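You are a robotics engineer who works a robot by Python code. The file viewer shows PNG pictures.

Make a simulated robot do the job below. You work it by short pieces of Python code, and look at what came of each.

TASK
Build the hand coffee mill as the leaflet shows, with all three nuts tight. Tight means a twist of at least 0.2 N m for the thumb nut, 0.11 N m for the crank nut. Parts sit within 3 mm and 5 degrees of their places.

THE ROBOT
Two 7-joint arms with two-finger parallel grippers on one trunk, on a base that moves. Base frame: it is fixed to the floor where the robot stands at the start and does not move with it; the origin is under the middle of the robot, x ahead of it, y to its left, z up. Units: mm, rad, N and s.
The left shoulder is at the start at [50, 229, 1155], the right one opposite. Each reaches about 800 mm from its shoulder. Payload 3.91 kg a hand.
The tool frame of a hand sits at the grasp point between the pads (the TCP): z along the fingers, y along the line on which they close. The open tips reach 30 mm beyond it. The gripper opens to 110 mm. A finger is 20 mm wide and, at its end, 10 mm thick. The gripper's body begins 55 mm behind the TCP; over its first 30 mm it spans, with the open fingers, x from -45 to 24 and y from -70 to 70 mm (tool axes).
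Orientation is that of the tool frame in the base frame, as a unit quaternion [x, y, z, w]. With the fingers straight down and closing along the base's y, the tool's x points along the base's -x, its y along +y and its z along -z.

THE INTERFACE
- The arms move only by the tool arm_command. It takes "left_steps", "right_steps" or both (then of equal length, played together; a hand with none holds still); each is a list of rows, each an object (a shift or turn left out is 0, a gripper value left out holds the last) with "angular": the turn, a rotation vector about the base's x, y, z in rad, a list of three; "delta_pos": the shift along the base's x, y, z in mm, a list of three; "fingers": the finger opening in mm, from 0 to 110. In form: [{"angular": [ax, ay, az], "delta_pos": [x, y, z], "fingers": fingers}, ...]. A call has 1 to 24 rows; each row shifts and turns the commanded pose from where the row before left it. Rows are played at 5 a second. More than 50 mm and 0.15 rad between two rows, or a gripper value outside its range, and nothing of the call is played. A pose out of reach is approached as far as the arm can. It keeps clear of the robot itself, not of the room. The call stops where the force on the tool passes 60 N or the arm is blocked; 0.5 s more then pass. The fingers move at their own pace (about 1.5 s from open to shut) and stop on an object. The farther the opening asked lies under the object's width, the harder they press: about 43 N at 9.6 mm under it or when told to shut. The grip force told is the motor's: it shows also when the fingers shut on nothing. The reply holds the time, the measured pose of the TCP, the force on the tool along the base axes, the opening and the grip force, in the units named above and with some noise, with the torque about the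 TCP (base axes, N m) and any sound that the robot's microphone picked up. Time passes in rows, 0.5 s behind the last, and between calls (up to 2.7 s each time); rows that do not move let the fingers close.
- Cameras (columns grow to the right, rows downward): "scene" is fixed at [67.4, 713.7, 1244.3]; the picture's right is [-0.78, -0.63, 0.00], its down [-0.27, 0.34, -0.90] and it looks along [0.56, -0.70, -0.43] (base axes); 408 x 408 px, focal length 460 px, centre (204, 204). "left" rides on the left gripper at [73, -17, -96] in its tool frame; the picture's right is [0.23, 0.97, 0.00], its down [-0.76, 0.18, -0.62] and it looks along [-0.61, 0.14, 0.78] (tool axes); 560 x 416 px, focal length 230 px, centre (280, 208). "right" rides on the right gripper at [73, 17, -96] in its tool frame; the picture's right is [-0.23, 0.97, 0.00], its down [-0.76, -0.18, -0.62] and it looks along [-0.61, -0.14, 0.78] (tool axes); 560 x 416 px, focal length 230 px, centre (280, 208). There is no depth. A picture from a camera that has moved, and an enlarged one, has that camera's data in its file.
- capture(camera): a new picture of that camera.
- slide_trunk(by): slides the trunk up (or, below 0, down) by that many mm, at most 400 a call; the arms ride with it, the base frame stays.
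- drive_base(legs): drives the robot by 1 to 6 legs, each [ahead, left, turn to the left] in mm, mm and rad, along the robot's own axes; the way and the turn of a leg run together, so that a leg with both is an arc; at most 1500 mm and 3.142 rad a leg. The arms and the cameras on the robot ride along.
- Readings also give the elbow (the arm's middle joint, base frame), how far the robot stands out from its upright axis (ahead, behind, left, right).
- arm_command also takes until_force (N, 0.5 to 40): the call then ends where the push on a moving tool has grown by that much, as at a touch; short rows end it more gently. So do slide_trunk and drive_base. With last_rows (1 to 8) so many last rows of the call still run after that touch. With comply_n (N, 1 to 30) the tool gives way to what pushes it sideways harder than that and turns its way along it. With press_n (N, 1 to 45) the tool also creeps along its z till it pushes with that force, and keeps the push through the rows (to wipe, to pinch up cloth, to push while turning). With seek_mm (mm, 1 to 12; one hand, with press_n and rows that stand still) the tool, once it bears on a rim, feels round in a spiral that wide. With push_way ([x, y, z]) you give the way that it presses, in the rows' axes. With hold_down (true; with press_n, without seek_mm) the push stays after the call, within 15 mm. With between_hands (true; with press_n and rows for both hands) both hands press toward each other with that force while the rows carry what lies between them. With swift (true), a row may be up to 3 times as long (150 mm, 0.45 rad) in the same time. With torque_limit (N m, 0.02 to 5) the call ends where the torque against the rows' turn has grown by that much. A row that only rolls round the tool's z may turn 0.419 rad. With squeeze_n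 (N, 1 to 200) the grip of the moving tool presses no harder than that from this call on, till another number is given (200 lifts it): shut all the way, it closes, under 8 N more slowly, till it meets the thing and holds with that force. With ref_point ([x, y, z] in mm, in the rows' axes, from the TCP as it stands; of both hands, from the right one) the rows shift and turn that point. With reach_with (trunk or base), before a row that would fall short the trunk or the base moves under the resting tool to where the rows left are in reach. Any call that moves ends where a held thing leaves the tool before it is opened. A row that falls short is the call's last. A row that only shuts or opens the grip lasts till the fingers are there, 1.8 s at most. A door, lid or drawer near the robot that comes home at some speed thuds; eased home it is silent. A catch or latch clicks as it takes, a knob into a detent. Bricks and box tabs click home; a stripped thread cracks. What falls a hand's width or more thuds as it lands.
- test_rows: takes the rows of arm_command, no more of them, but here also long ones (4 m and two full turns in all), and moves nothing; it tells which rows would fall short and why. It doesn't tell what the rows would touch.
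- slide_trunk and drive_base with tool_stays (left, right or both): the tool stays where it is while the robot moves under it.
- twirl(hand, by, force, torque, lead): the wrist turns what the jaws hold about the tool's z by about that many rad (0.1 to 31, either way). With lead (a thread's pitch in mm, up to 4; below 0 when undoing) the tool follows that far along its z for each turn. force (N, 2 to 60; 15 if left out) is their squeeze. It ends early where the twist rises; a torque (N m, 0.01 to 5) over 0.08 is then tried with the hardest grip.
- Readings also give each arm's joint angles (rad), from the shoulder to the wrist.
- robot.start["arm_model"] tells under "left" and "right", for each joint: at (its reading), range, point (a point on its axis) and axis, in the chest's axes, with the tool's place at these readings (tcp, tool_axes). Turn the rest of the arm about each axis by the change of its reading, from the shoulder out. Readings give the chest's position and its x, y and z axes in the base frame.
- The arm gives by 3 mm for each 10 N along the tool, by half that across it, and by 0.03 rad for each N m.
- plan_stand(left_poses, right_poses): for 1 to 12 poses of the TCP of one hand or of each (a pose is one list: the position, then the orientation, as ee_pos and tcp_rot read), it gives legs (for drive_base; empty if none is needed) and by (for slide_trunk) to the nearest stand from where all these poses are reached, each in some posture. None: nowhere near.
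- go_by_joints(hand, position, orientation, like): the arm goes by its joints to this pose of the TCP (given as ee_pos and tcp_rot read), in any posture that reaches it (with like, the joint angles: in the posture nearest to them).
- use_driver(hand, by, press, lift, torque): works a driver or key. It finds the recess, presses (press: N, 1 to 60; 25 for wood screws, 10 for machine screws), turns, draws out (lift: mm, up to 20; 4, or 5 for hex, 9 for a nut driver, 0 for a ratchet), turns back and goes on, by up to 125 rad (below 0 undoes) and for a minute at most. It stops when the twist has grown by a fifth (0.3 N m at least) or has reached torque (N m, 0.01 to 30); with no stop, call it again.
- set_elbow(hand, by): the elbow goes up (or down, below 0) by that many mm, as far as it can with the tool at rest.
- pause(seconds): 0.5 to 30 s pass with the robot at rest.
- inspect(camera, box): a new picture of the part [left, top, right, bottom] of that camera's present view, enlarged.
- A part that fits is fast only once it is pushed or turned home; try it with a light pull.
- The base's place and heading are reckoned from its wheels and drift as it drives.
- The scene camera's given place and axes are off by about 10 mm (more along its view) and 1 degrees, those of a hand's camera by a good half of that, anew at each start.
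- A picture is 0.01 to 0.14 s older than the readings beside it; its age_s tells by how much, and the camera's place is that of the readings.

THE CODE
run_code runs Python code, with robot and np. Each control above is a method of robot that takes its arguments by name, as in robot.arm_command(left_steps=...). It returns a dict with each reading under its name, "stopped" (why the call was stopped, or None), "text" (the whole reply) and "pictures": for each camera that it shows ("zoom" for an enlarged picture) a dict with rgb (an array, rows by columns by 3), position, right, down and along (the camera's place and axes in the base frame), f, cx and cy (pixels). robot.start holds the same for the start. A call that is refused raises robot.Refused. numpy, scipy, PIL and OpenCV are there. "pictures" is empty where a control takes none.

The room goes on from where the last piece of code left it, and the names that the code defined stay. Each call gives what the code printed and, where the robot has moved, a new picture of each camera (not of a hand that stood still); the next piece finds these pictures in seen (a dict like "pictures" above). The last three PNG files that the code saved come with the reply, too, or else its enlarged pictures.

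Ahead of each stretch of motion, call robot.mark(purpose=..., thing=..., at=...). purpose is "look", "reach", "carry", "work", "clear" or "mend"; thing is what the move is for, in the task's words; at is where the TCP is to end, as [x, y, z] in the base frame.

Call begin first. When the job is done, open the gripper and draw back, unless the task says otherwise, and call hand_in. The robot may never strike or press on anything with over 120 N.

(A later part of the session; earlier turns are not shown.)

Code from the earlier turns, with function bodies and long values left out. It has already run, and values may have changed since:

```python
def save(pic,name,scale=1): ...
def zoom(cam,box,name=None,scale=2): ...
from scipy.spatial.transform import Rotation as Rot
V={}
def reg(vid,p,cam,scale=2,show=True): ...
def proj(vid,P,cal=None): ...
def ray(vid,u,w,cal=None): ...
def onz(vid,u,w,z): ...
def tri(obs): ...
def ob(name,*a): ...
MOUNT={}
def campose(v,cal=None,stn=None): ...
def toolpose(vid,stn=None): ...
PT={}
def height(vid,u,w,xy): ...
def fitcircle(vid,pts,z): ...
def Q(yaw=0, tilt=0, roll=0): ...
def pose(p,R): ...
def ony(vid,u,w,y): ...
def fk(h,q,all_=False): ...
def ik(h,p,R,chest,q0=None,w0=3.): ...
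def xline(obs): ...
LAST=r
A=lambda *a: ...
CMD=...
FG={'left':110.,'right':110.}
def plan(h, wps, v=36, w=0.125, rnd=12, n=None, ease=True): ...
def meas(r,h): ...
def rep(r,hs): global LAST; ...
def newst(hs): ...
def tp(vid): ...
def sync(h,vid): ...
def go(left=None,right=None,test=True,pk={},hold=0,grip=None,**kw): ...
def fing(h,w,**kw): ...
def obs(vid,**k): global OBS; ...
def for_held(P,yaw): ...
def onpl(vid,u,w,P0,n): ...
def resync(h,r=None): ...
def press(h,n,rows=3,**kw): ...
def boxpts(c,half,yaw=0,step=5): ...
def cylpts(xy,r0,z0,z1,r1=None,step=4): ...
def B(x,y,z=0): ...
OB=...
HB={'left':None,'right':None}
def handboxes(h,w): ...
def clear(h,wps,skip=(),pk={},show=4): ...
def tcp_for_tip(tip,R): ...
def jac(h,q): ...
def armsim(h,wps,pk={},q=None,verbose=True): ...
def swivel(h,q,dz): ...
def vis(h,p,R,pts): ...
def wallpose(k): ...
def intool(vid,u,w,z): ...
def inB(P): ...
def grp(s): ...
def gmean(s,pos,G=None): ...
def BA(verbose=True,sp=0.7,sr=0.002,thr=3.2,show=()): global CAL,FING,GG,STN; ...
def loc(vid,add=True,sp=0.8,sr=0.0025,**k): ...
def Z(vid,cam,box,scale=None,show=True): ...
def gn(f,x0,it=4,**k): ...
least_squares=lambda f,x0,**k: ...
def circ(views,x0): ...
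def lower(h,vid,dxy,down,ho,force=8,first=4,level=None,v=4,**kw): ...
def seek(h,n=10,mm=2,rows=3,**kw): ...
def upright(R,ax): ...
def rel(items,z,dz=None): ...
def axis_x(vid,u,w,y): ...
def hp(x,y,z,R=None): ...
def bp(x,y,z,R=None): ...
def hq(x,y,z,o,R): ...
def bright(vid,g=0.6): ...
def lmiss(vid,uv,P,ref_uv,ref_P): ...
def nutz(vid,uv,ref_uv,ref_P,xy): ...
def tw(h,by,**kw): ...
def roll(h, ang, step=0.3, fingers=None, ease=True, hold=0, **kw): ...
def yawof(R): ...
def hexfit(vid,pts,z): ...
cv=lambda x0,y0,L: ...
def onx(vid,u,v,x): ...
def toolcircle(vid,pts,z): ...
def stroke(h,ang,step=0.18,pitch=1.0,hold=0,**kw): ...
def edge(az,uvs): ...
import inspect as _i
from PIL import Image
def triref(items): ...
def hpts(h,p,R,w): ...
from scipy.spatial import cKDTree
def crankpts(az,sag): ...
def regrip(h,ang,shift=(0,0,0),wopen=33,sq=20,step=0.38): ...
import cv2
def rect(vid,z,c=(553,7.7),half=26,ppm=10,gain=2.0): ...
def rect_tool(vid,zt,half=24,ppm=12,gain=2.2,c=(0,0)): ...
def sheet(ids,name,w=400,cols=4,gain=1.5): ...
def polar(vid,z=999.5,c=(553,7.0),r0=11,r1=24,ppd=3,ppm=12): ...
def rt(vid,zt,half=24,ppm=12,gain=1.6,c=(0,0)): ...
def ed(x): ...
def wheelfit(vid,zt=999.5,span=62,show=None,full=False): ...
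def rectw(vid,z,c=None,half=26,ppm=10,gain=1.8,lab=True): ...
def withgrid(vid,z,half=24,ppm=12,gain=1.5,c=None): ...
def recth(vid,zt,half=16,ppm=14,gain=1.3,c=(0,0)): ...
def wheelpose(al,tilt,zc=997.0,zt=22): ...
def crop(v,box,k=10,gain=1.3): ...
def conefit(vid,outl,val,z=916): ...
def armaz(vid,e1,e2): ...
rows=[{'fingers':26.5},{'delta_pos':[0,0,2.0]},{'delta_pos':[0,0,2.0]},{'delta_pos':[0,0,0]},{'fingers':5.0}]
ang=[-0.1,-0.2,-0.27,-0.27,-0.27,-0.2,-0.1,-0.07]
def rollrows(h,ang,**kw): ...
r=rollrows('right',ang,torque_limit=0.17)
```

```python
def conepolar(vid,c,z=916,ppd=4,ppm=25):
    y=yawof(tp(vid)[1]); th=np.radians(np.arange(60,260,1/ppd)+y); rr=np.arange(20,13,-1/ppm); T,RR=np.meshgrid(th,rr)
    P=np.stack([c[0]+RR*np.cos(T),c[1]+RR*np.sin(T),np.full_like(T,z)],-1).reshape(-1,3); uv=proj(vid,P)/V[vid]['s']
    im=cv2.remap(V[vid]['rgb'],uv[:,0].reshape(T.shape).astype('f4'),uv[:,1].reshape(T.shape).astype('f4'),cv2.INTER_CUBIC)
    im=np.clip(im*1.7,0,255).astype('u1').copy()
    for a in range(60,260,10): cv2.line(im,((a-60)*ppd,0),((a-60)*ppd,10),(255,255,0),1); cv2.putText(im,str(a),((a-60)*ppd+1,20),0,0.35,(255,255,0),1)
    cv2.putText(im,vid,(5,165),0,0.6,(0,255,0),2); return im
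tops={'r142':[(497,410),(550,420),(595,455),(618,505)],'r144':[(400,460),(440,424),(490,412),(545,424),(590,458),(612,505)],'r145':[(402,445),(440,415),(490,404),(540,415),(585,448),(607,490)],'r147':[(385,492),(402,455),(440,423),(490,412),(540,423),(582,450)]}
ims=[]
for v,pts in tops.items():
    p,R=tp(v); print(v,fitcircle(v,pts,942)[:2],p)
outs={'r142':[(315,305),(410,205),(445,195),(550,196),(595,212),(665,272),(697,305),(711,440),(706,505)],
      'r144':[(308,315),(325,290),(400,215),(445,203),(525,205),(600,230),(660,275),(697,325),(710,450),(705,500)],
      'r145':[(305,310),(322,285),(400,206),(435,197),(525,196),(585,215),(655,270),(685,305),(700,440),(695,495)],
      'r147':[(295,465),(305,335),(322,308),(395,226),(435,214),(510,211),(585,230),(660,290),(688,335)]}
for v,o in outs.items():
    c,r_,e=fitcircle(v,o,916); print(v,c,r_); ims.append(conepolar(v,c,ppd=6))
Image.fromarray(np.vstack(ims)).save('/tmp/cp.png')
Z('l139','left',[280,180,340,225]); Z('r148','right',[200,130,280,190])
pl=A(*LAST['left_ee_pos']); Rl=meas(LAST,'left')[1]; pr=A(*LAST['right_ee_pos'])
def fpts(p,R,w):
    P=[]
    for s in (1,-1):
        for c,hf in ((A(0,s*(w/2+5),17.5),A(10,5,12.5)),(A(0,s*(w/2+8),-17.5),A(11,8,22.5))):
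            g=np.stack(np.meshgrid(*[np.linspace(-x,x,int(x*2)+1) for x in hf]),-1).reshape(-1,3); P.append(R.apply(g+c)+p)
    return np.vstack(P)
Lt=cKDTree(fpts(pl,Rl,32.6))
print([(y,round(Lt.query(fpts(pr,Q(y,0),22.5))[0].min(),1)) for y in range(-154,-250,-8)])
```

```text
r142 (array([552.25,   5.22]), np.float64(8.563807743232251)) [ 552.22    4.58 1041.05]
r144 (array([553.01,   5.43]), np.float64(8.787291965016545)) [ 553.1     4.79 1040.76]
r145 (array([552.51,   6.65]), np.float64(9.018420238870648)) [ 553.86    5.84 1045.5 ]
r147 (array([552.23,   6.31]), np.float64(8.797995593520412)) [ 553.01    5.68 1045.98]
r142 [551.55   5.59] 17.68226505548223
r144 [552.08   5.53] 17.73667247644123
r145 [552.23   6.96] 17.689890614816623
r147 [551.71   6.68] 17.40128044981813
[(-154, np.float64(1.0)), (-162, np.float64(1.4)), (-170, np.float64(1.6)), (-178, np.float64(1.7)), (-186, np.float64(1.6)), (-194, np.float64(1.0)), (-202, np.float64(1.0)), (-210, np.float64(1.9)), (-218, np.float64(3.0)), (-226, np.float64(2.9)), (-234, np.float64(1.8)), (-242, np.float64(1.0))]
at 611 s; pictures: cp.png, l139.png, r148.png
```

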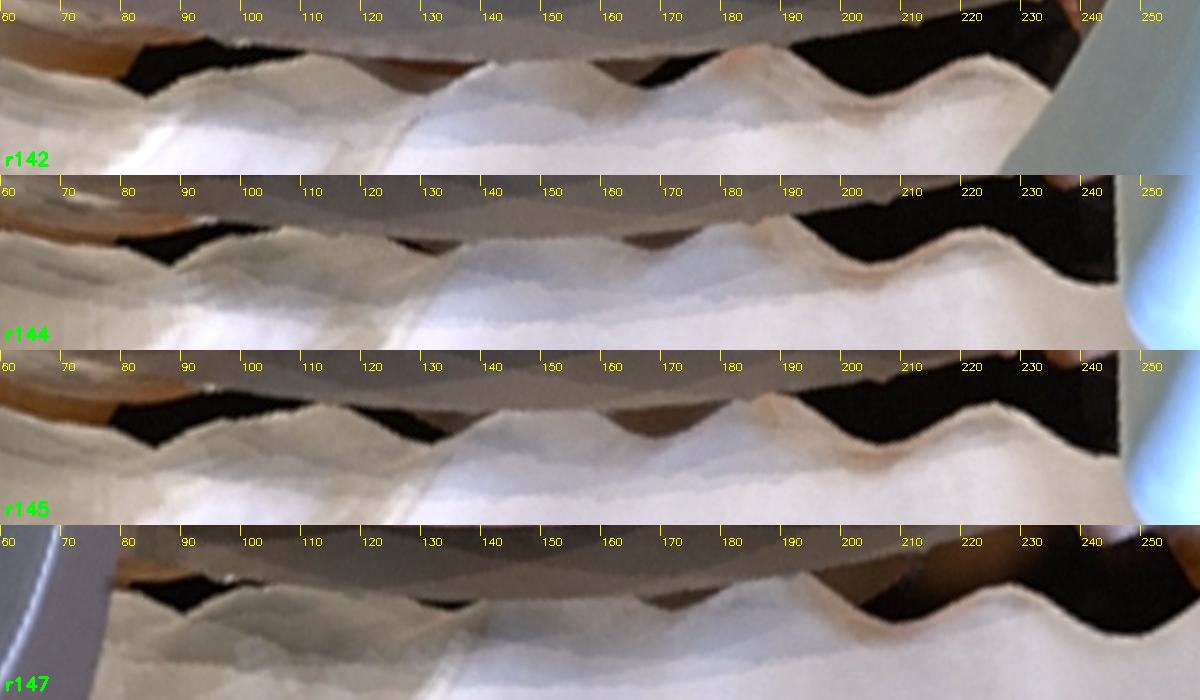

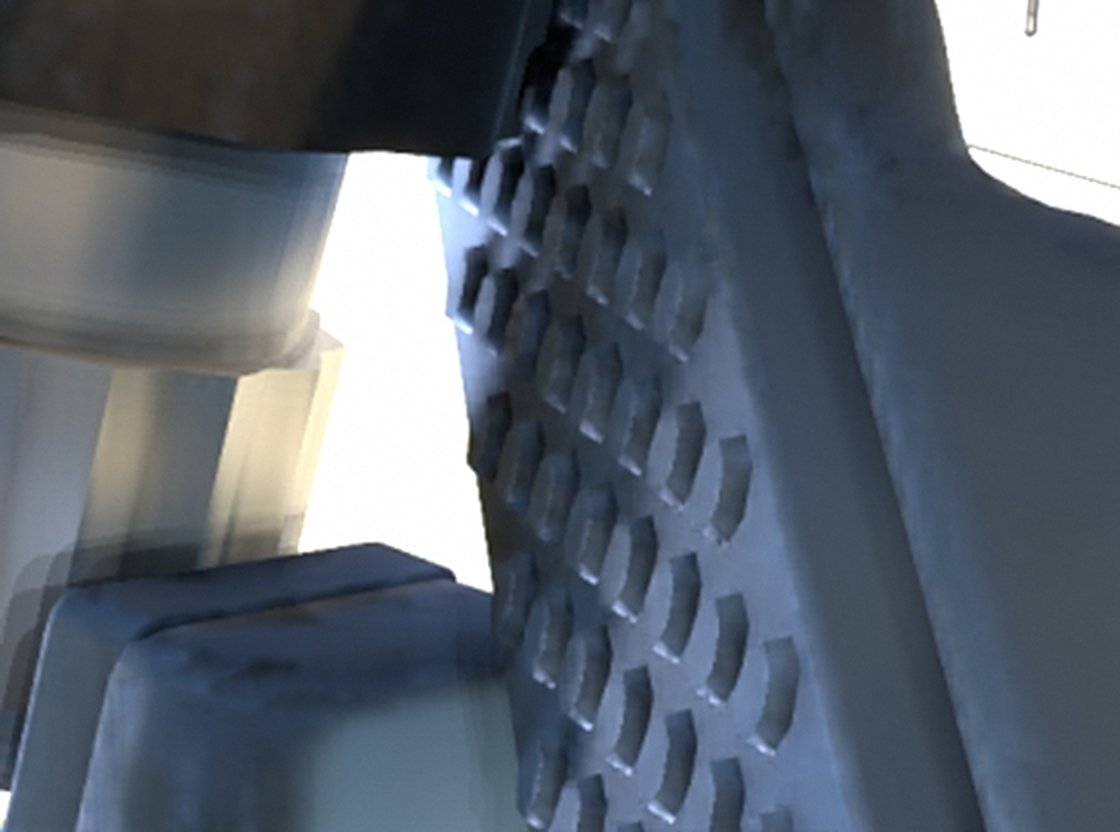

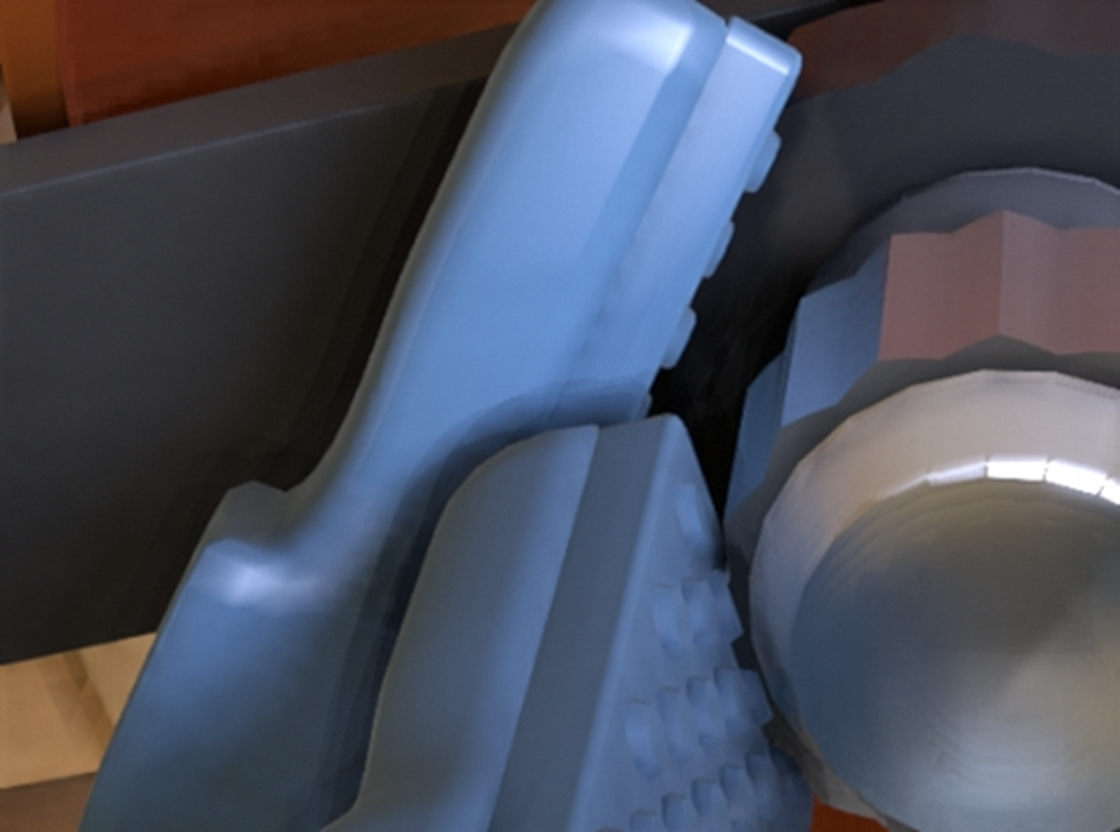

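```python
a1=armaz('r146',((365,373),(1120,15)),((483,415),(1082,142)))
P=onz('r146',805,293,994.6); print('rodR seen',P,PT['rodRtop'])
resync('left'); c,R=CMD['left']
OB['crank']=crankpts(a1,0); OB['rhand']=hpts('right',A(*LAST['right_ee_pos']),Q(-178.5,0),22.5)
pin=A(554.7,-91.5,1023)
for pO,RO in [(A(468,160,1052),Q(-62,50)),(A(462,140,1050),Q(-58,52)),(A(470,175,1055),Q(-65,48))]:
    wps=[(c-R.apply([0,0,55]),R,50),(pO,RO,90)]; pk=dict(v=[14,26],rnd=10)
    FG['left']=44.
    go(left=wps,pk=pk,test='only'); armsim('left',wps,pk=pk); clear('left',wps,pk=pk)
    t,Rm=MOUNT['left']; 
    for dz in (-16,0,20,40):
        d=(RO.inv().apply(pin+[0,0,dz]-pO)-t)@Rm; print((280+230*d[0]/d[2]).round(),(208+230*d[1]/d[2]).round(),end=' | ')
    print()
FG['left']=15.
```

```text
r146 arm az [np.float64(-75.14119961728835), np.float64(-74.53797118264417)]
rodR seen [555.05 -66.64 994.6 ] [554.33 -67.25 994.55]
TEST 10 every row is in reach
left q end [ 2.2   0.5  -2.04  2.5  -2.36  0.62 -1.67] elbow end [ 440.97  551.74 1315.88] min y [ 513.57  388.14 1210.75] joint margin [0.77 0.36 0.53 0.02 0.   0.72 1.33]
left 10 rows; wheel/tip1 3@0, bridge/tip1 5@0, rhand/tip1 5@0, crank/tip-1 9@0, bush2/tip1 9@0, nutL/fin1 10@2
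237.0 178.0 | 235.0 188.0 | 233.0 200.0 | 230.0 212.0 | 
TEST 10 every row is in reach
left q end [ 2.1   0.41 -1.94  2.5  -2.44  0.81 -1.54] elbow end [ 464.42  525.94 1298.37] min y [ 513.57  388.02 1210.64] joint margin [0.87 0.36 0.61 0.01 0.   0.7  1.46]
left 10 rows; wheel/tip1 3@0, bridge/tip1 5@0, rhand/tip1 5@0, crank/tip-1 9@0, bush2/tip1 9@0, nutL/fin1 10@2
235.0 172.0 | 233.0 182.0 | 231.0 195.0 | 229.0 207.0 | 
TEST 11 every row is in reach
left q end [ 2.31  0.54 -2.13  2.49 -2.26  0.47 -1.8 ] elbow end [ 419.03  562.83 1335.59] min y [ 513.57  388.07 1210.69] joint margin [0.66 0.36 0.43 0.02 0.   0.7  1.2 ]
left 11 rows; wheel/tip1 3@0, bridge/tip1 5@0, rhand/tip1 5@0, crank/tip-1 9@0, bush2/tip1 9@0, nutL/fin1 10@2
240.0 184.0 | 238.0 193.0 | 236.0 205.0 | 234.0 216.0 |
at 611 s; pictures: scene
```

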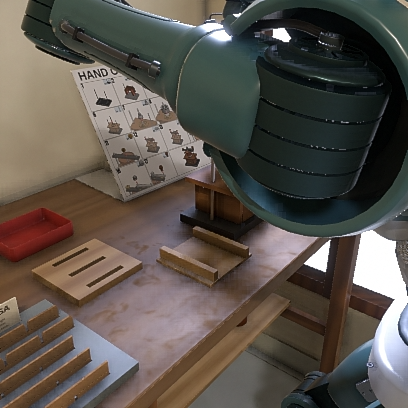

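```python
pO,RO=A(468,150,1050),Q(-56,47)
robot.mark(purpose='clear',thing='black wheel',at=pO.tolist())
z0={'delta_pos':[0,0,0]}
r=robot.arm_command(left_steps=[z0,z0,z0,{'fingers':42.0}],right_steps=[{'angular':[0,0,-0.023]}]*2+[z0,z0]); FG['left']=42.
CMD['right'][1]=Rot.from_euler('z',-0.046)*CMD['right'][1]; rep(r,['left','right']); print(yawof(meas(r,'right')[1]))
c,R=CMD['left']; lrows,lend=plan('left',[(c-R.apply([0,0,55]),R,48),(pO,RO,100)],v=[14,26],rnd=10)
w=np.array([0.5,1,1,1,1,0.5]); w=w/w.sum()*np.radians(-14.2)
rr=[z0]*4+[{'angular':[0,0,float(a)]} for a in w]; n=max(len(rr),len(lrows))+1
rr+=[z0]*(n-len(rr)); ll=lrows+[z0]*(n-len(lrows))
t=robot.test_rows(left_steps=ll,right_steps=rr)['text']; print(t)
if 'every row is in reach' in t and r['left_grip_width']>38:
    r=robot.arm_command(left_steps=ll,right_steps=rr)
    CMD['left']=[lend[0],lend[1]]; FG['left']=100.; CMD['right'][1]=Rot.from_euler('z',w.sum())*CMD['right'][1]; newst(['left','right']); rep(r,['left','right']); print(yawof(meas(r,'right')[1]))
    Z('l140','left',[190,130,320,227]); Z('r149','right',[210,0,530,240]); Z('r150','right',[230,80,330,155],show=False)
```

```text
left p [ 536.7   19.4 1004.9] dp [ 0.1  0.2 -0.1] dR [ 0.29  2.76 -3.25] F [0.7, 0.1, 0.4] M [-0.02, 0.0, -0.01] w 41.7 g 0.0 
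   q [ 1.76 -0.04 -1.96  2.05 -2.87  1.18 -1.24] el [513.4, 386.4, 1206.3]
right p [ 553.2    5.1 1045.7] dp [0. 0. 0.] dR [-2.04 -0.02  2.  ] F [-0.1, 0.5, -0.3] M [0.03, 0.03, -0.02] w 22.3 g 37.2 
   q [ 1.72  0.86 -1.48  2.03 -1.39  1.71  1.2 ] el [423.8, -263.8, 1187.5]
t 612.3 stopped None chest [159.0, 189.7, 1157.8] ["left joints allow a turn about the tool's z of: [1.396, -4.189]", "right joints allow a turn about the tool's z of: [1.745, -4.189]"]
178.9684777798912
every row is in reach
left p [ 468.   150.7 1049.3] dp [ 0.   0.7 -0.7] dR [ 0.29 -2.72 -2.5 ] F [1.1, 0.1, 0.1] M [0.0, -0.01, -0.01] w 99.6 g 0.0 
   q [ 2.18  0.41 -1.96  2.48 -2.27  0.76 -1.61] el [454.4, 527.5, 1315.9]
right p [ 551.7    4.6 1044.6] dp [-1.5 -0.5 -1.1] dR [ 1.37 -2.48  1.02] F [0.3, 0.0, -0.7] M [-0.03, -0.07, -0.02] w 22.3 g 37.5 
   q [ 1.72  0.86 -1.48  2.04 -1.39  1.71  1.46] el [422.7, -260.6, 1191.0]
t 614.9 stopped None chest [159.1, 189.6, 1157.9] ["left joints allow a turn about the tool's z of: [2.269, -5.76]", "right joints allow a turn about the tool's z of: [1.571, -4.363]"]
164.71226042422109
at 615 s; pictures: scene, right, left, l140.png, r149.png
```

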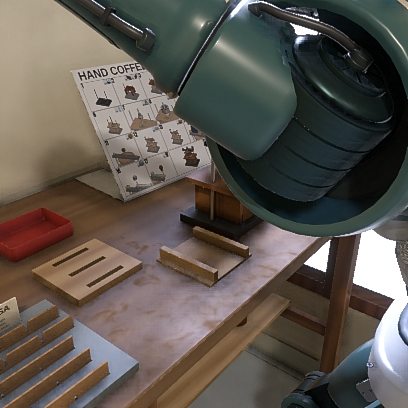

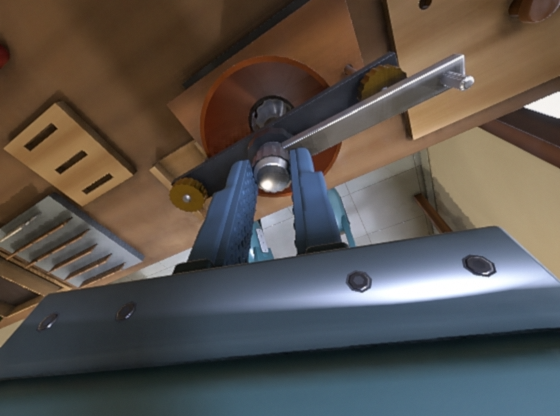

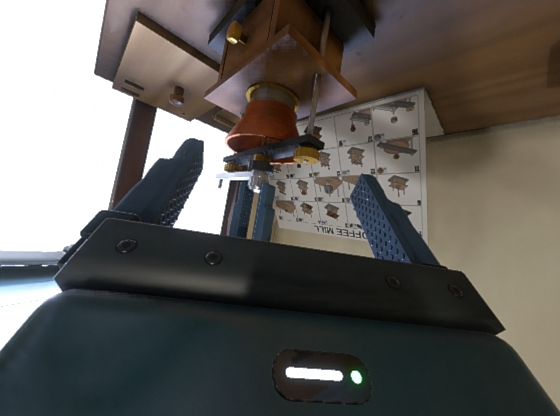

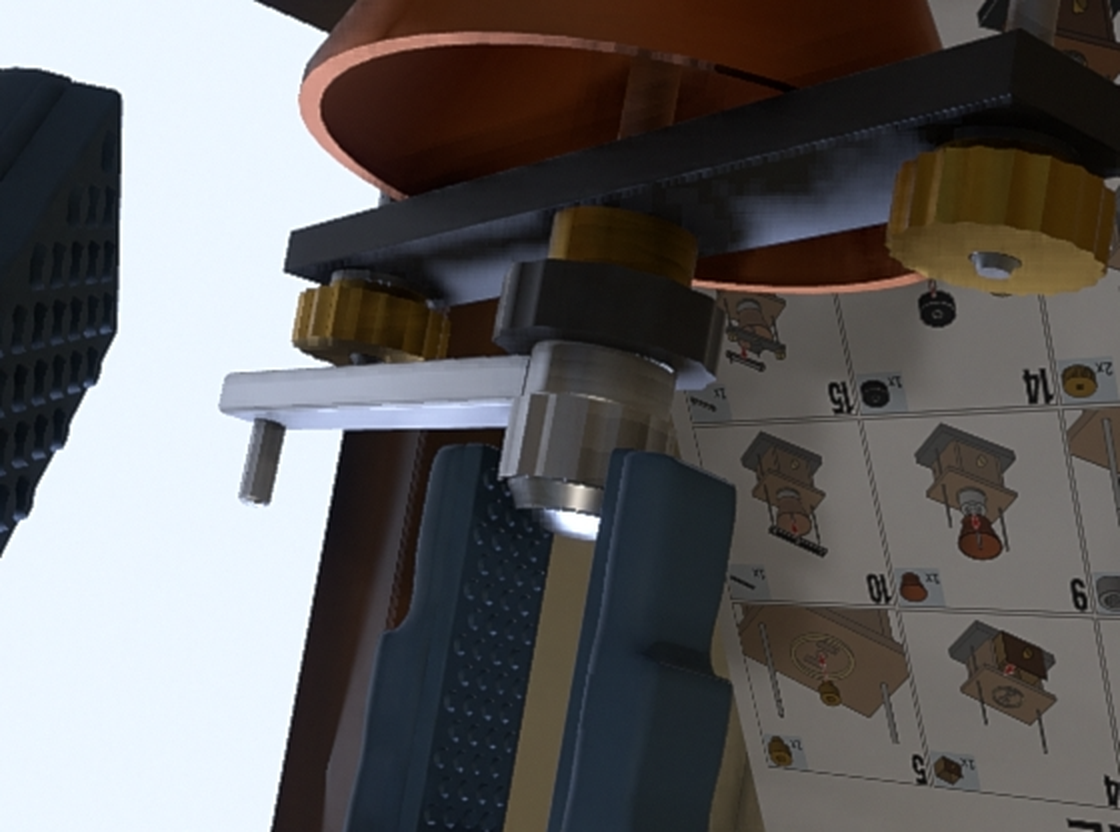

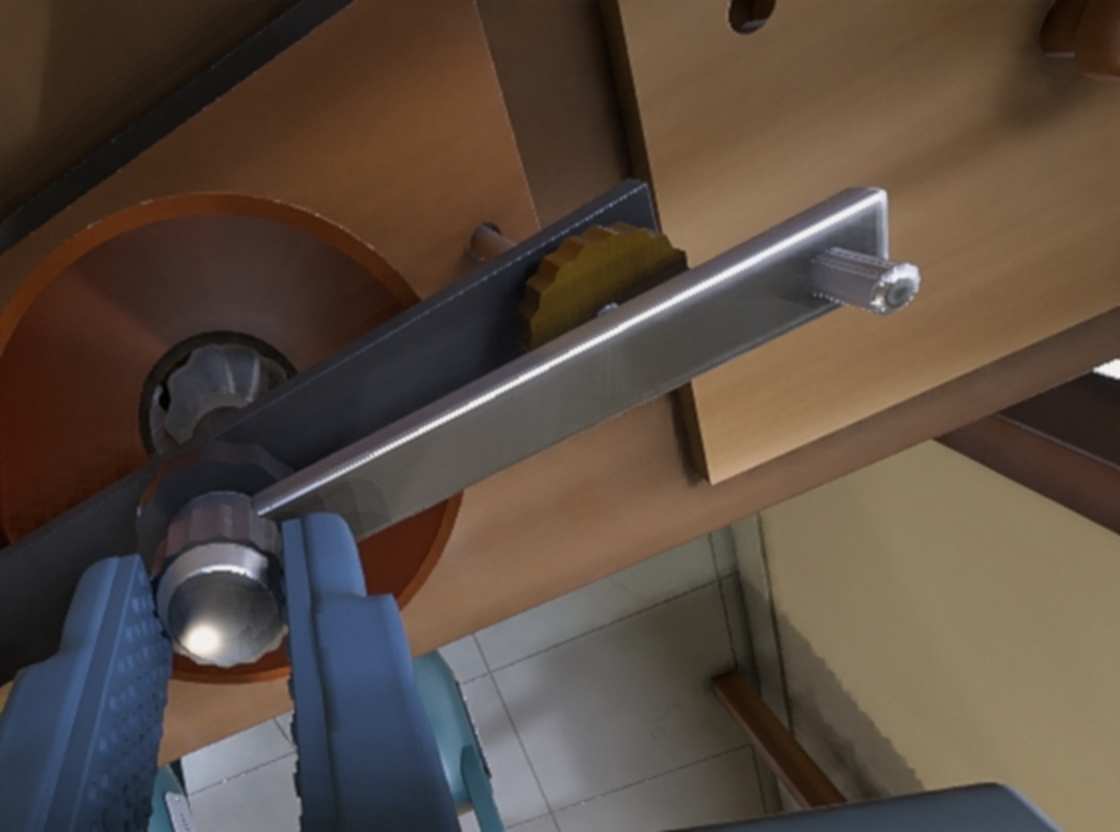

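```python
armaz('r149',((258,513),(880,193)),((358,541),(838,308)))
d=onz('r149',640,183,979.6)-onz('r149',300,383,979.6); print('bridge az',np.degrees(np.arctan2(d[1],d[0])))
print(proj('r149',PT['rodRtop']),proj('l140',PT['rodRtop']),proj('l140',PT['rodLtop']))
P,e=triref([('l140',(254,502),(992,269),PT['rodLtop']),('r149',(899,288),tuple(proj('r149',PT['rodRtop'])),PT['rodRtop'])]); print('pin top',P,e)
Z('l141','left',[145,70,215,122]); Z('r151','right',[470,0,560,67])
print(OB['knob'].min(0),OB['knob'].max(0),[k for k in PT if 'knob' in k.lower()])
print(proj('l141',A(505,-256,850)),proj('r151',A(505,-256,850)))
```

```text
r149 arm az [np.float64(-89.95301062235615), np.float64(-89.7796409123185)]
bridge az -88.71125785235695
[613.32 321.68] [364.44 363.5 ] [988.63 270.37]
pin top [ 550.72  -93.46 1020.4 ] [0.11062211644321515, 0.11062211644308298]
[ 488.14 -269.97  816.  ] [ 518.   -240.03  853.  ] []
[494.86 538.02] [973.69  22.9 ]
at 615 s; pictures: l141.png, r151.png
```

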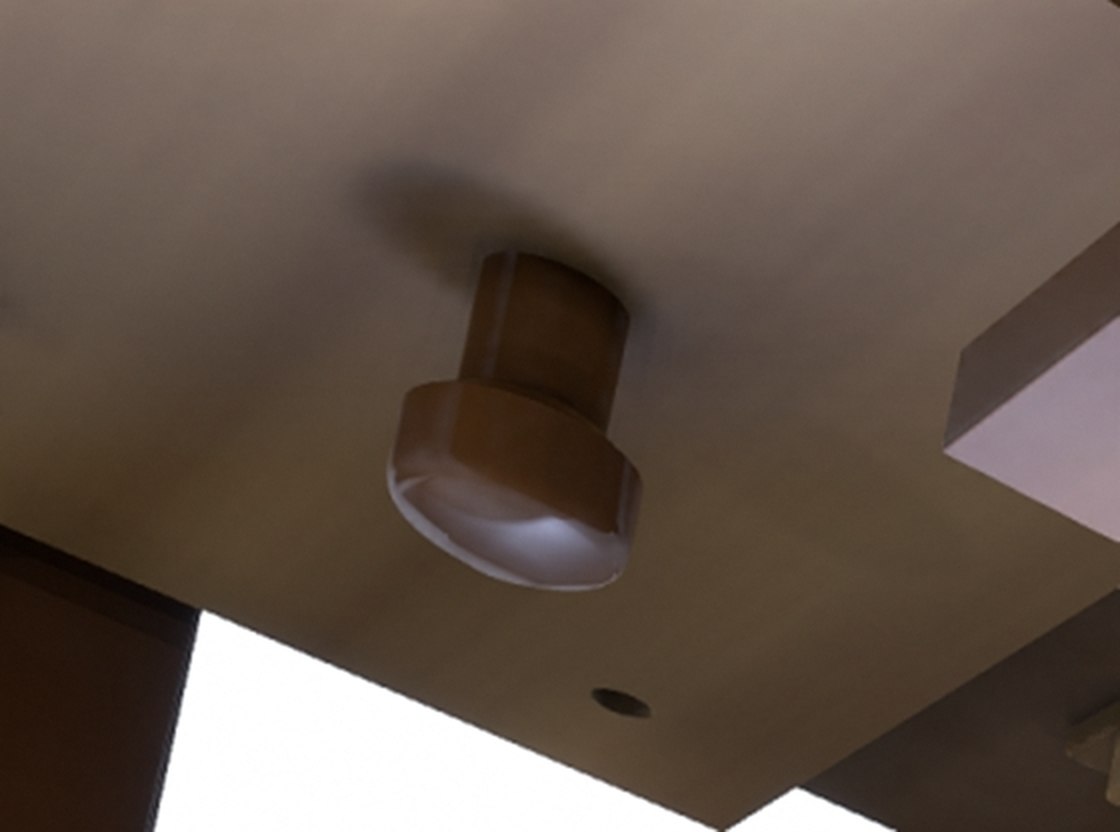

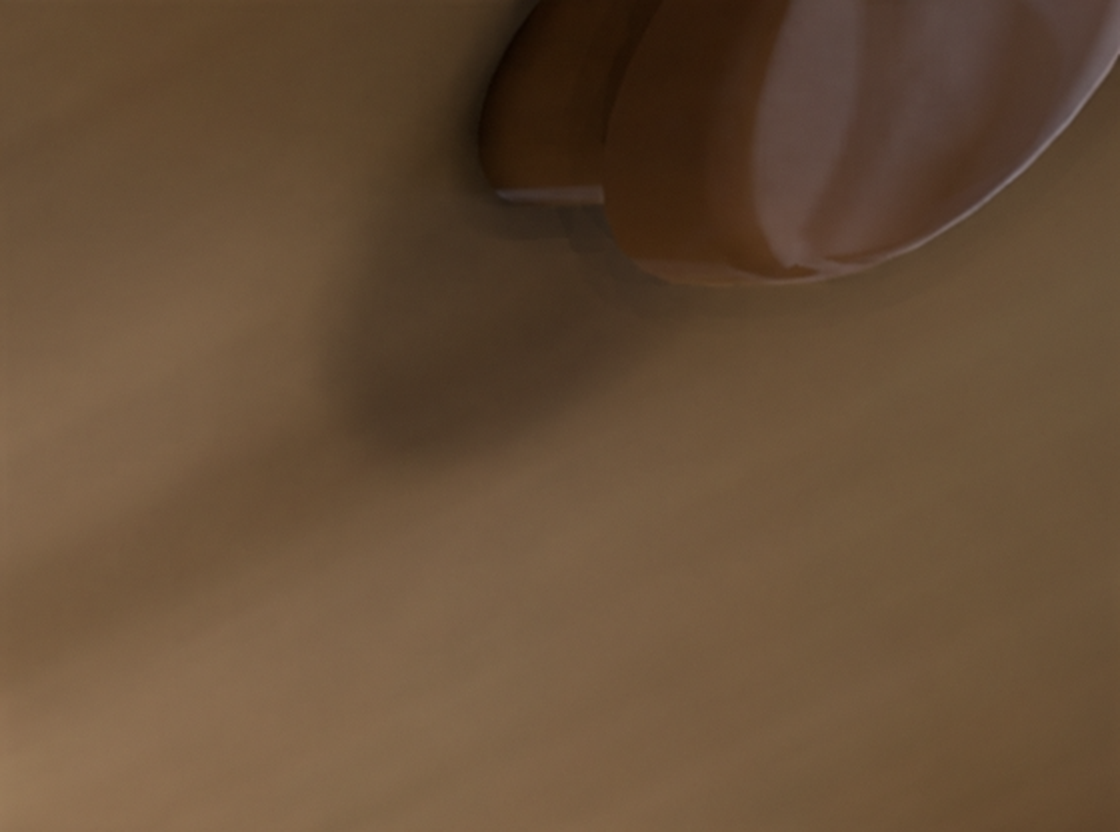

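```python
print(fitcircle('l141',[(484,262),(500,253),(530,255),(570,267),(605,287),(630,314)],815.6))
OB['crank']=crankpts(-90,0); OB.pop('rhand',None); OB['cnut']=cylpts((553,7.7),12.5,1008,1028) if False else np.array([[553+12.4*np.cos(a),7.7+12.4*np.sin(a),z] for a in np.arange(0,6.28,.4) for z in (1008,1014,1020,1027)])
HB['right']=None; Rt=Q(-90,0); resync('right'); c,R=CMD['right']
pK=A(505,-256,862); FG['right']=33.
wps=[(c+[0,0,27],R,36),(A(525,-170,1062),Q(-135,0),44),(A(506,-254,975),Q(-95,0),50),(pK+[0,0,32],Rt,50)]; pk=dict(v=[12,36,36,24],rnd=14)
clear('right',wps,pk=pk,show=6); armsim('right',wps,pk=pk); go(right=wps,pk=pk,test='only')
```

```text
(array([ 506.89, -257.76]), np.float64(9.081563058417379), np.float64(0.0897929381200342))
right 22 rows; cnut/tip-1 1@0, crank/tip1 9@0, shaft/tip-1 10@0, knob/tip-1 14@21, wheel/tip-1 16@0, bush2/tip-1 27@0, bridge/tip-1 36@0, nutR/tip1 37@0
right q end [ 1.41  1.57 -1.65  1.96 -1.66  1.35 -1.18] elbow end [ 228.16 -349.43 1153.29] min y [ 221.93 -349.78 1157.07] joint margin [1.2  0.97 0.91 0.45 1.2  0.18 1.55]
TEST 22 every row is in reach
at 615 s; pictures: scene
```

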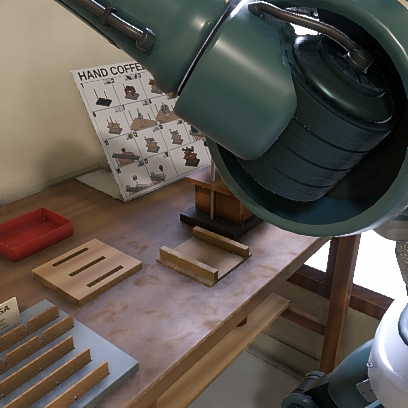

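```python
OB['cnut']=np.array([[c[0]+rr_*np.cos(a),c[1]+rr_*np.sin(a),z] for a in np.arange(0,6.28,.2) for rr_,z in ((12.4,1008),(12.4,1014),(12.4,1020),(10,1025),(5,1028))])
wps=[(c+[0,0,32],R,38),(A(525,-170,1066),Q(-135,0),44),(A(506,-255,975),Q(-95,0),50),(pK+[0.5,-0.5,32],Rt,50)]; pk=dict(v=[13,36,36,24],rnd=12)
clear('right',wps,pk=pk,show=4)
rows,_=plan('right',wps,**pk); print(np.cumsum([r_['delta_pos'] for r_ in rows],0)[:8].round(1))
robot.mark(purpose='clear',thing='crank nut',at=(c+[0,0,32]).tolist())
r=fing('right',33)
robot.mark(purpose='reach',thing='wooden knob',at=pK.tolist())
r=go(right=wps,pk=pk,hold=1)
Z('r152','right',[190,70,370,205]); Z('l142','left',[190,130,320,227])
```

```text
right 22 rows; cnut/tip-1 5@0, crank/tip1 9@0, shaft/tip-1 10@0, knob/tip-1 14@21, wheel/tip-1 16@0, bush2/tip-1 27@0
[[  0.    0.    4. ]
 [ -0.   -0.   15.2]
 [ -0.1  -0.6  27.4]
 [ -2.1 -13.6  31.1]
 [ -5.1 -33.7  30. ]
 [ -8.2 -53.8  28.7]
 [-11.3 -74.   27.5]
 [-14.4 -94.2  26.3]]
right p [ 551.7    4.6 1044.6] dp [0. 0. 0.] dR [ 1.37 -2.48  1.02] F [0.5, 0.3, -0.4] M [0.0, 0.01, 0.02] w 33.4 g 0.0 
   q [ 1.72  0.86 -1.48  2.04 -1.39  1.71  1.46] el [422.7, -260.6, 1191.0]
t 615.5 stopped None chest [159.5, 190.2, 1156.9] ["right joints allow a turn about the tool's z of: [1.571, -4.363]"]
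right p [ 505.2 -256.2  894.6] dp [-0.3  0.3  0.6] dR [ 4.24 -1.41 -5.66] F [-1.1, 0.2, 0.5] M [0.0, 0.0, -0.02] w 50.2 g 0.0 
   q [ 1.31  1.58 -1.55  1.96 -1.66  1.34 -1.18] el [224.5, -350.4, 1154.4]
t 620.5 stopped None chest [159.6, 190.2, 1156.9] ["right joints allow a turn about the tool's z of: [4.189, -1.745]"]
at 621 s; pictures: scene, right, r152.png, l142.png
```

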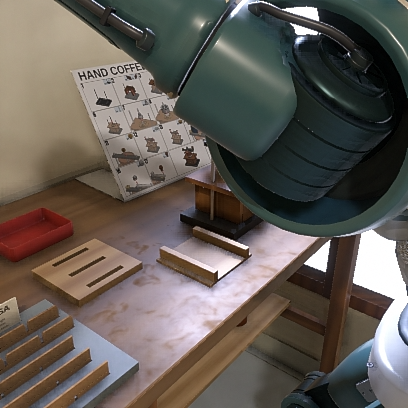

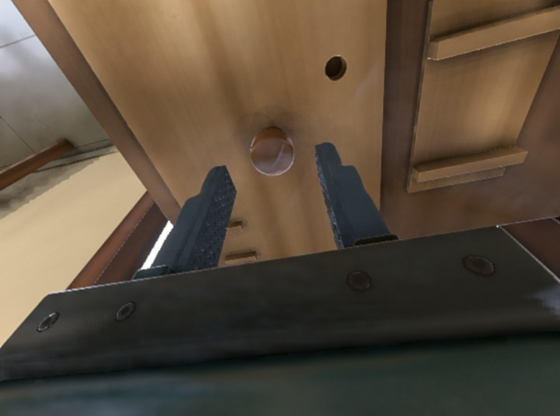

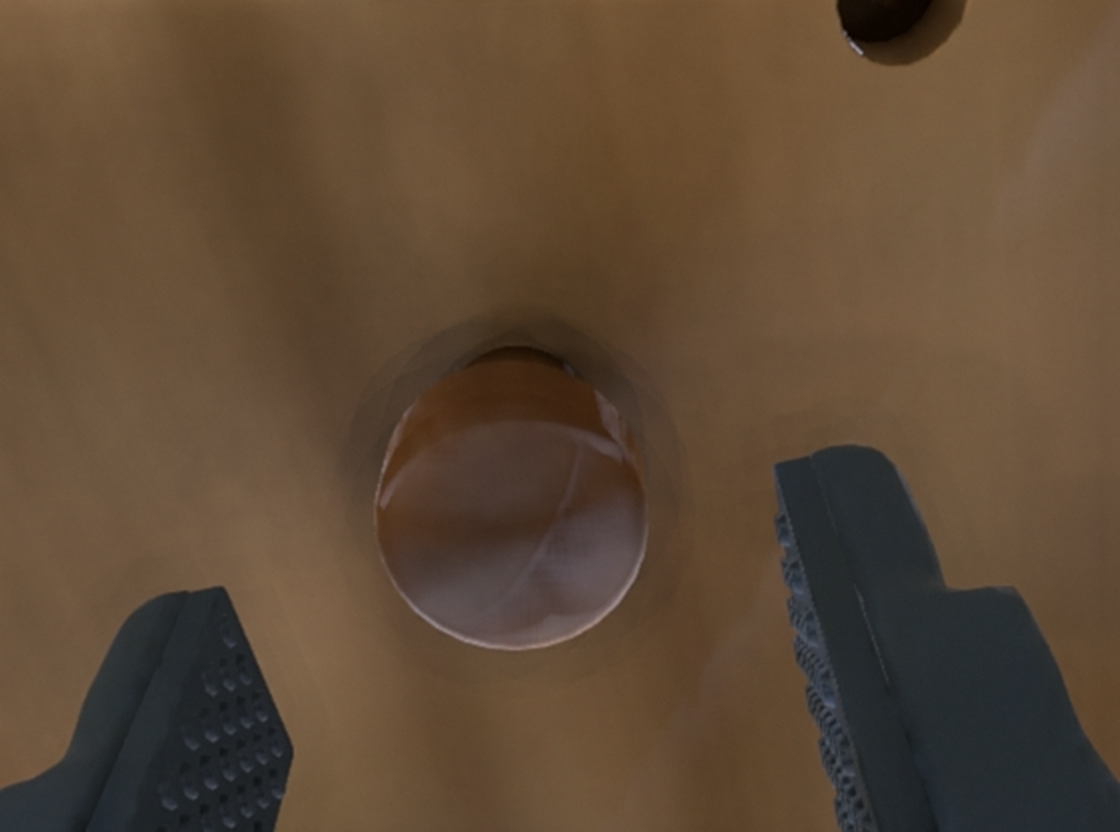

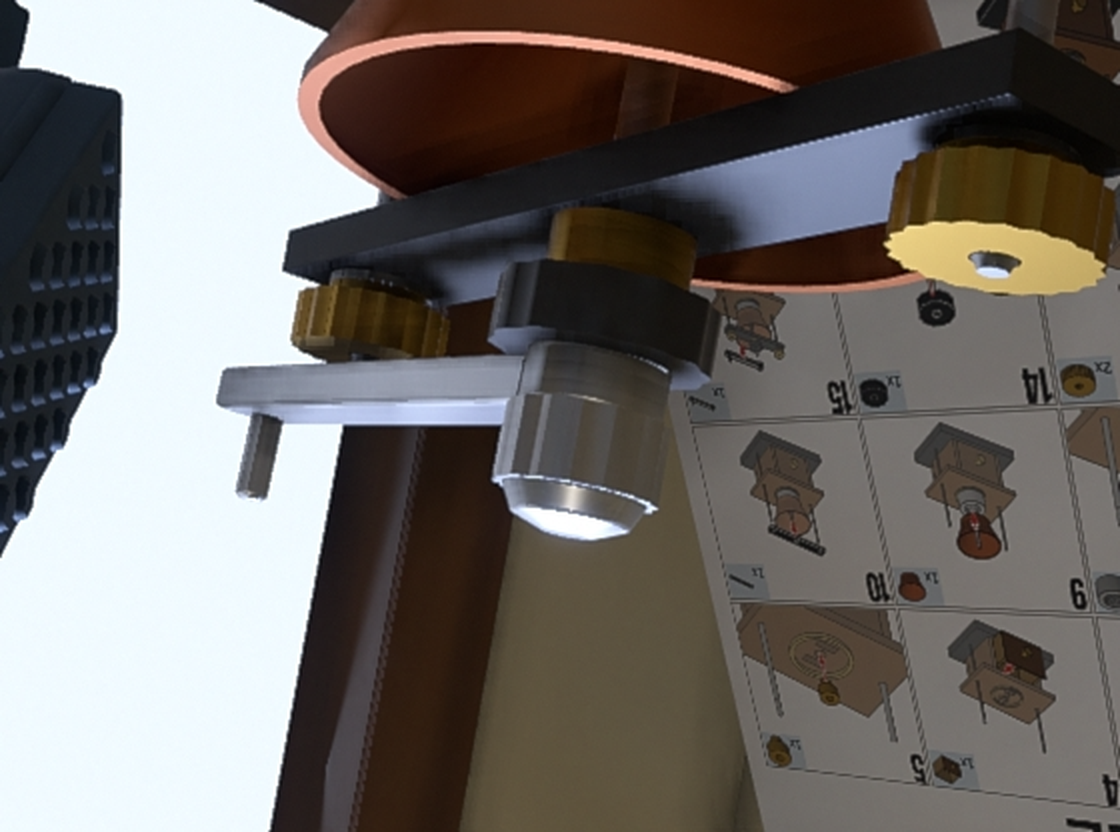

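```python
rimk=[(376,510),(385,570),(430,622),(510,649),(590,628),(640,565),(647,515),(440,436),(510,421),(580,432),(625,462)]
for z in (844,846.5,849): print(z,fitcircle('r152',rimk,z))
print('stem',fitcircle('r152',[(470,362),(490,350),(520,346),(550,353),(572,370)],815.6), onz('r152',518,346,815.6))
print('headlow',[ (z,onz('r152',518,361,z).round(1)) for z in (833,835,837)])
print(tp('r152')[0], PT['holeA'],PT['holeB'],PT['trayhole'])
for a,b,c_ in [((510,251),'stem bottom',0),((552,265),'stem bottom mid',0)]: pass
K=A(506.9,-257.8,0); cam=campose(V['l141'])[0]; e=(cam-K)*[1,1,0]; e/=np.linalg.norm(e)
for z,rr_ in [(815.6,9.1),(834,15.5),(836,15.5),(846,15.5),(848,15.5)]: print(z,proj('l141',K+e*rr_+[0,0,z]))
for z in (846,848): print('far',z,proj('l141',K-e*15.5+[0,0,z]))
```

```text
844 (array([ 504.85, -258.11]), np.float64(13.979859023571924), np.float64(0.9814270633901092))
846.5 (array([ 505.21, -256.96]), np.float64(13.729823150329322), np.float64(0.963873812493766))
849 (array([ 505.58, -255.8 ]), np.float64(13.479787277077904), np.float64(0.9463205615888999))
stem (array([ 505.28, -255.99]), np.float64(8.926756098104612), np.float64(0.05201165950956366)) [ 507.51 -247.41  815.6 ]
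headlow [(833, array([ 508.9, -243.4,  833. ])), (835, array([ 509.2, -242.7,  835. ])), (837, array([ 509.4, -242.1,  837. ]))]
[ 506.1  -256.78  894.2 ] [ 554.7 -171.1  815.6] [ 554.9 -221.   815.6] [ 554.95 -370.34  815.5 ]
815.6 [564.11 264.74]
834 [540.48 379.11]
836 [537.37 394.17]
846 [521.77 469.65]
848 [518.65 484.78]
far 846 [501.65 567.04]
far 848 [498.69 581.36]
at 621 s; pictures: none, as the robot has not moved
```

```python
c,R=CMD['right']
r=go(right=[(c+[-0.7,0.7,-32],Rt,38)],pk=dict(v=9),hold=1)
r=fing('right',10,squeeze_n=38)
Z('r153','right',[215,115,335,205]); Z('l143','left',[145,65,225,125])
```

```text
right p [ 505.6 -255.7  861.8] dp [ 0.8  0.1 -0.2] dR [ 4.24 -1.41 -0.  ] F [0.0, 1.2, 0.3] M [-0.03, -0.01, -0.02] w 38.3 g 0.0 
   q [ 1.25  1.54 -1.59  1.93 -1.7   1.25 -1.17] el [236.1, -352.1, 1148.2]
t 622.0 stopped None chest [159.6, 190.2, 1156.9] ["right joints allow a turn about the tool's z of: [4.014, -1.745]"]
right p [ 505.6 -255.7  861.7] dp [ 0.8  0.1 -0.3] dR [ 4.24 -1.41 -0.  ] F [-0.3, 0.9, -0.2] M [-0.01, -0.03, -0.02] w 27.1 g 37.9 
   q [ 1.25  1.54 -1.59  1.93 -1.7   1.25 -1.17] el [236.1, -352.1, 1148.2]
t 623.0 stopped None chest [159.5, 190.2, 1156.9] ["right joints allow a turn about the tool's z of: [4.014, -1.745]"]
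at 623 s; pictures: scene, right, r153.png, l143.png
```

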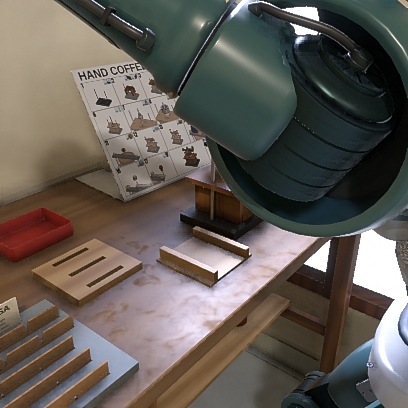

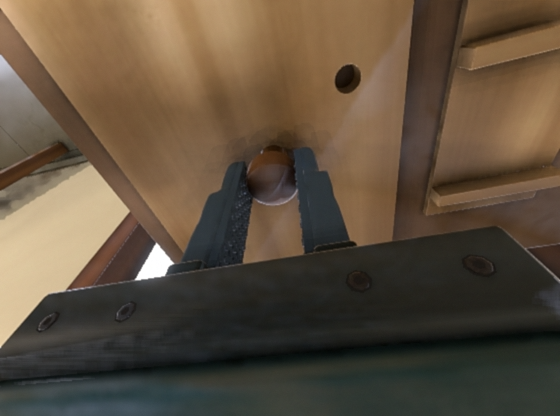

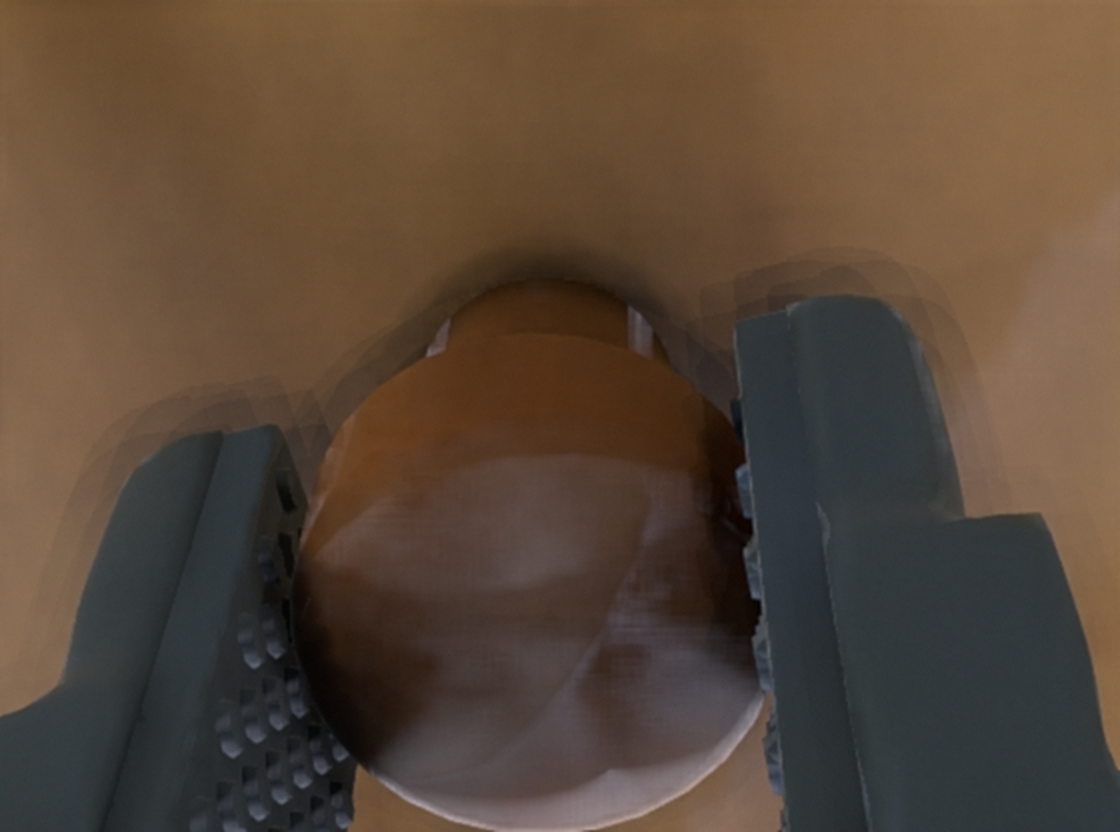

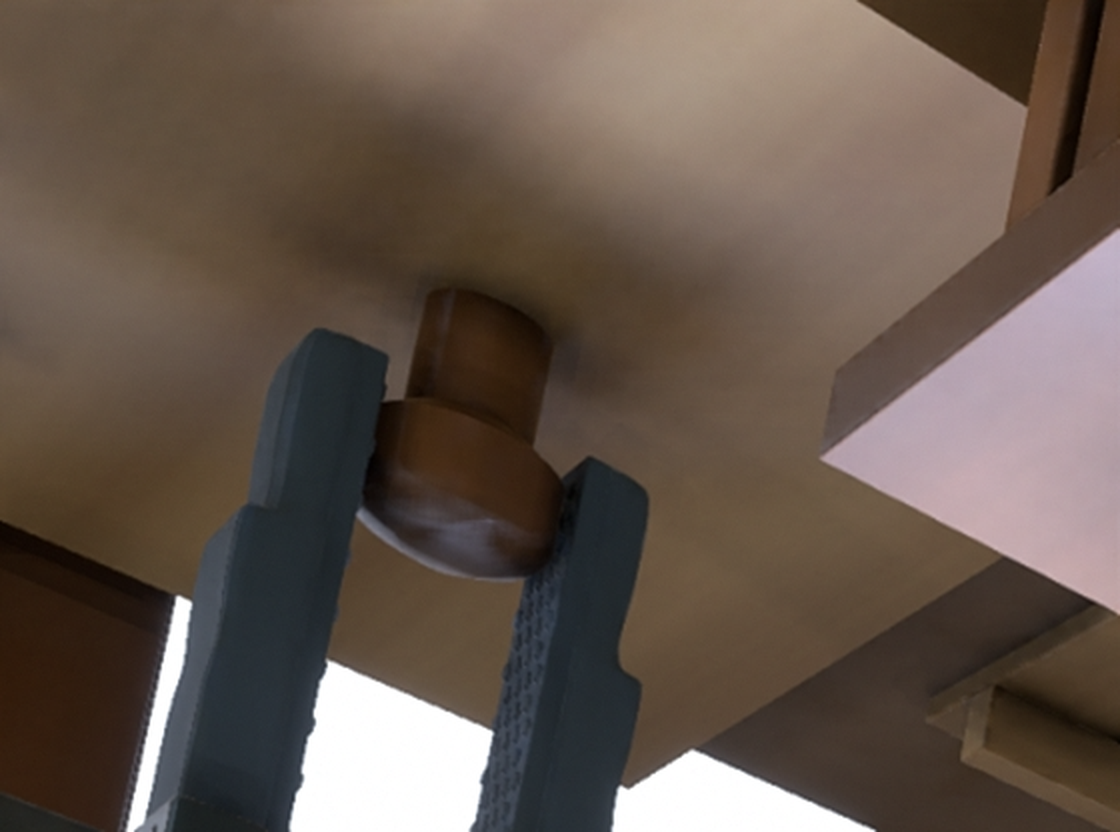

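```python
arc=[(428,350),(450,316),(490,290),(545,279),(600,288),(640,312),(665,350)]
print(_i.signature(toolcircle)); print(toolcircle('r153',arc,46.1))
ko=A(0,0,46.1); T=np.array([intool('r153',*u,46.1)[:2] for u in arc])
s=least_squares(lambda c_: np.linalg.norm(T-c_,axis=1)-9.0,[0,0]); print(s.x,s.fun.round(2)); ko[:2]=s.x
HB['right']=(A(ko[0],ko[1],28),A(14,14,18),Rot.identity(),27.1); OB.pop('knob',None)
c,R=CMD['right']; ph=hq(551.8,-92.3,1026.5,ko,Rt)
wps=[(c+[0,0,40],Rt),(A(520,-205,1062),Rt),(ph+[-5,-18,14],Rt),(ph,Rt)]; pk=dict(v=[22,36,30,12],rnd=12)
clear('right',wps,pk=pk,show=5)
robot.mark(purpose='carry',thing='wooden knob',at=hq(552,-92,1005,ko,Rt).tolist())
r=go(right=wps,pk=pk,hold=1)
Z('r154','right',[215,95,335,185]); Z('l144','left',[195,155,275,215]); Z('r155','right',[140,0,400,195])
```

```text
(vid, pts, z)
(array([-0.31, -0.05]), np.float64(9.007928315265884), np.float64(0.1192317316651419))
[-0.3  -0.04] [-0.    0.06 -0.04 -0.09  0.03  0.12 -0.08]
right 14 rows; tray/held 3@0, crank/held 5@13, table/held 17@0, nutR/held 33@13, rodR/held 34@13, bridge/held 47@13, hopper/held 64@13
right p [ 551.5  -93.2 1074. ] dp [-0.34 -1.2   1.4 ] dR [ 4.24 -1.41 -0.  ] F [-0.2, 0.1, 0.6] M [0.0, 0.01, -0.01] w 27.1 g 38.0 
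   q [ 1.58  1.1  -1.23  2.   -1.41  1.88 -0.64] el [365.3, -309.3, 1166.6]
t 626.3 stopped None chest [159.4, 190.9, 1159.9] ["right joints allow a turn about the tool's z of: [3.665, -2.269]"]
at 626 s; pictures: scene, right, r154.png, l144.png, r155.png
```

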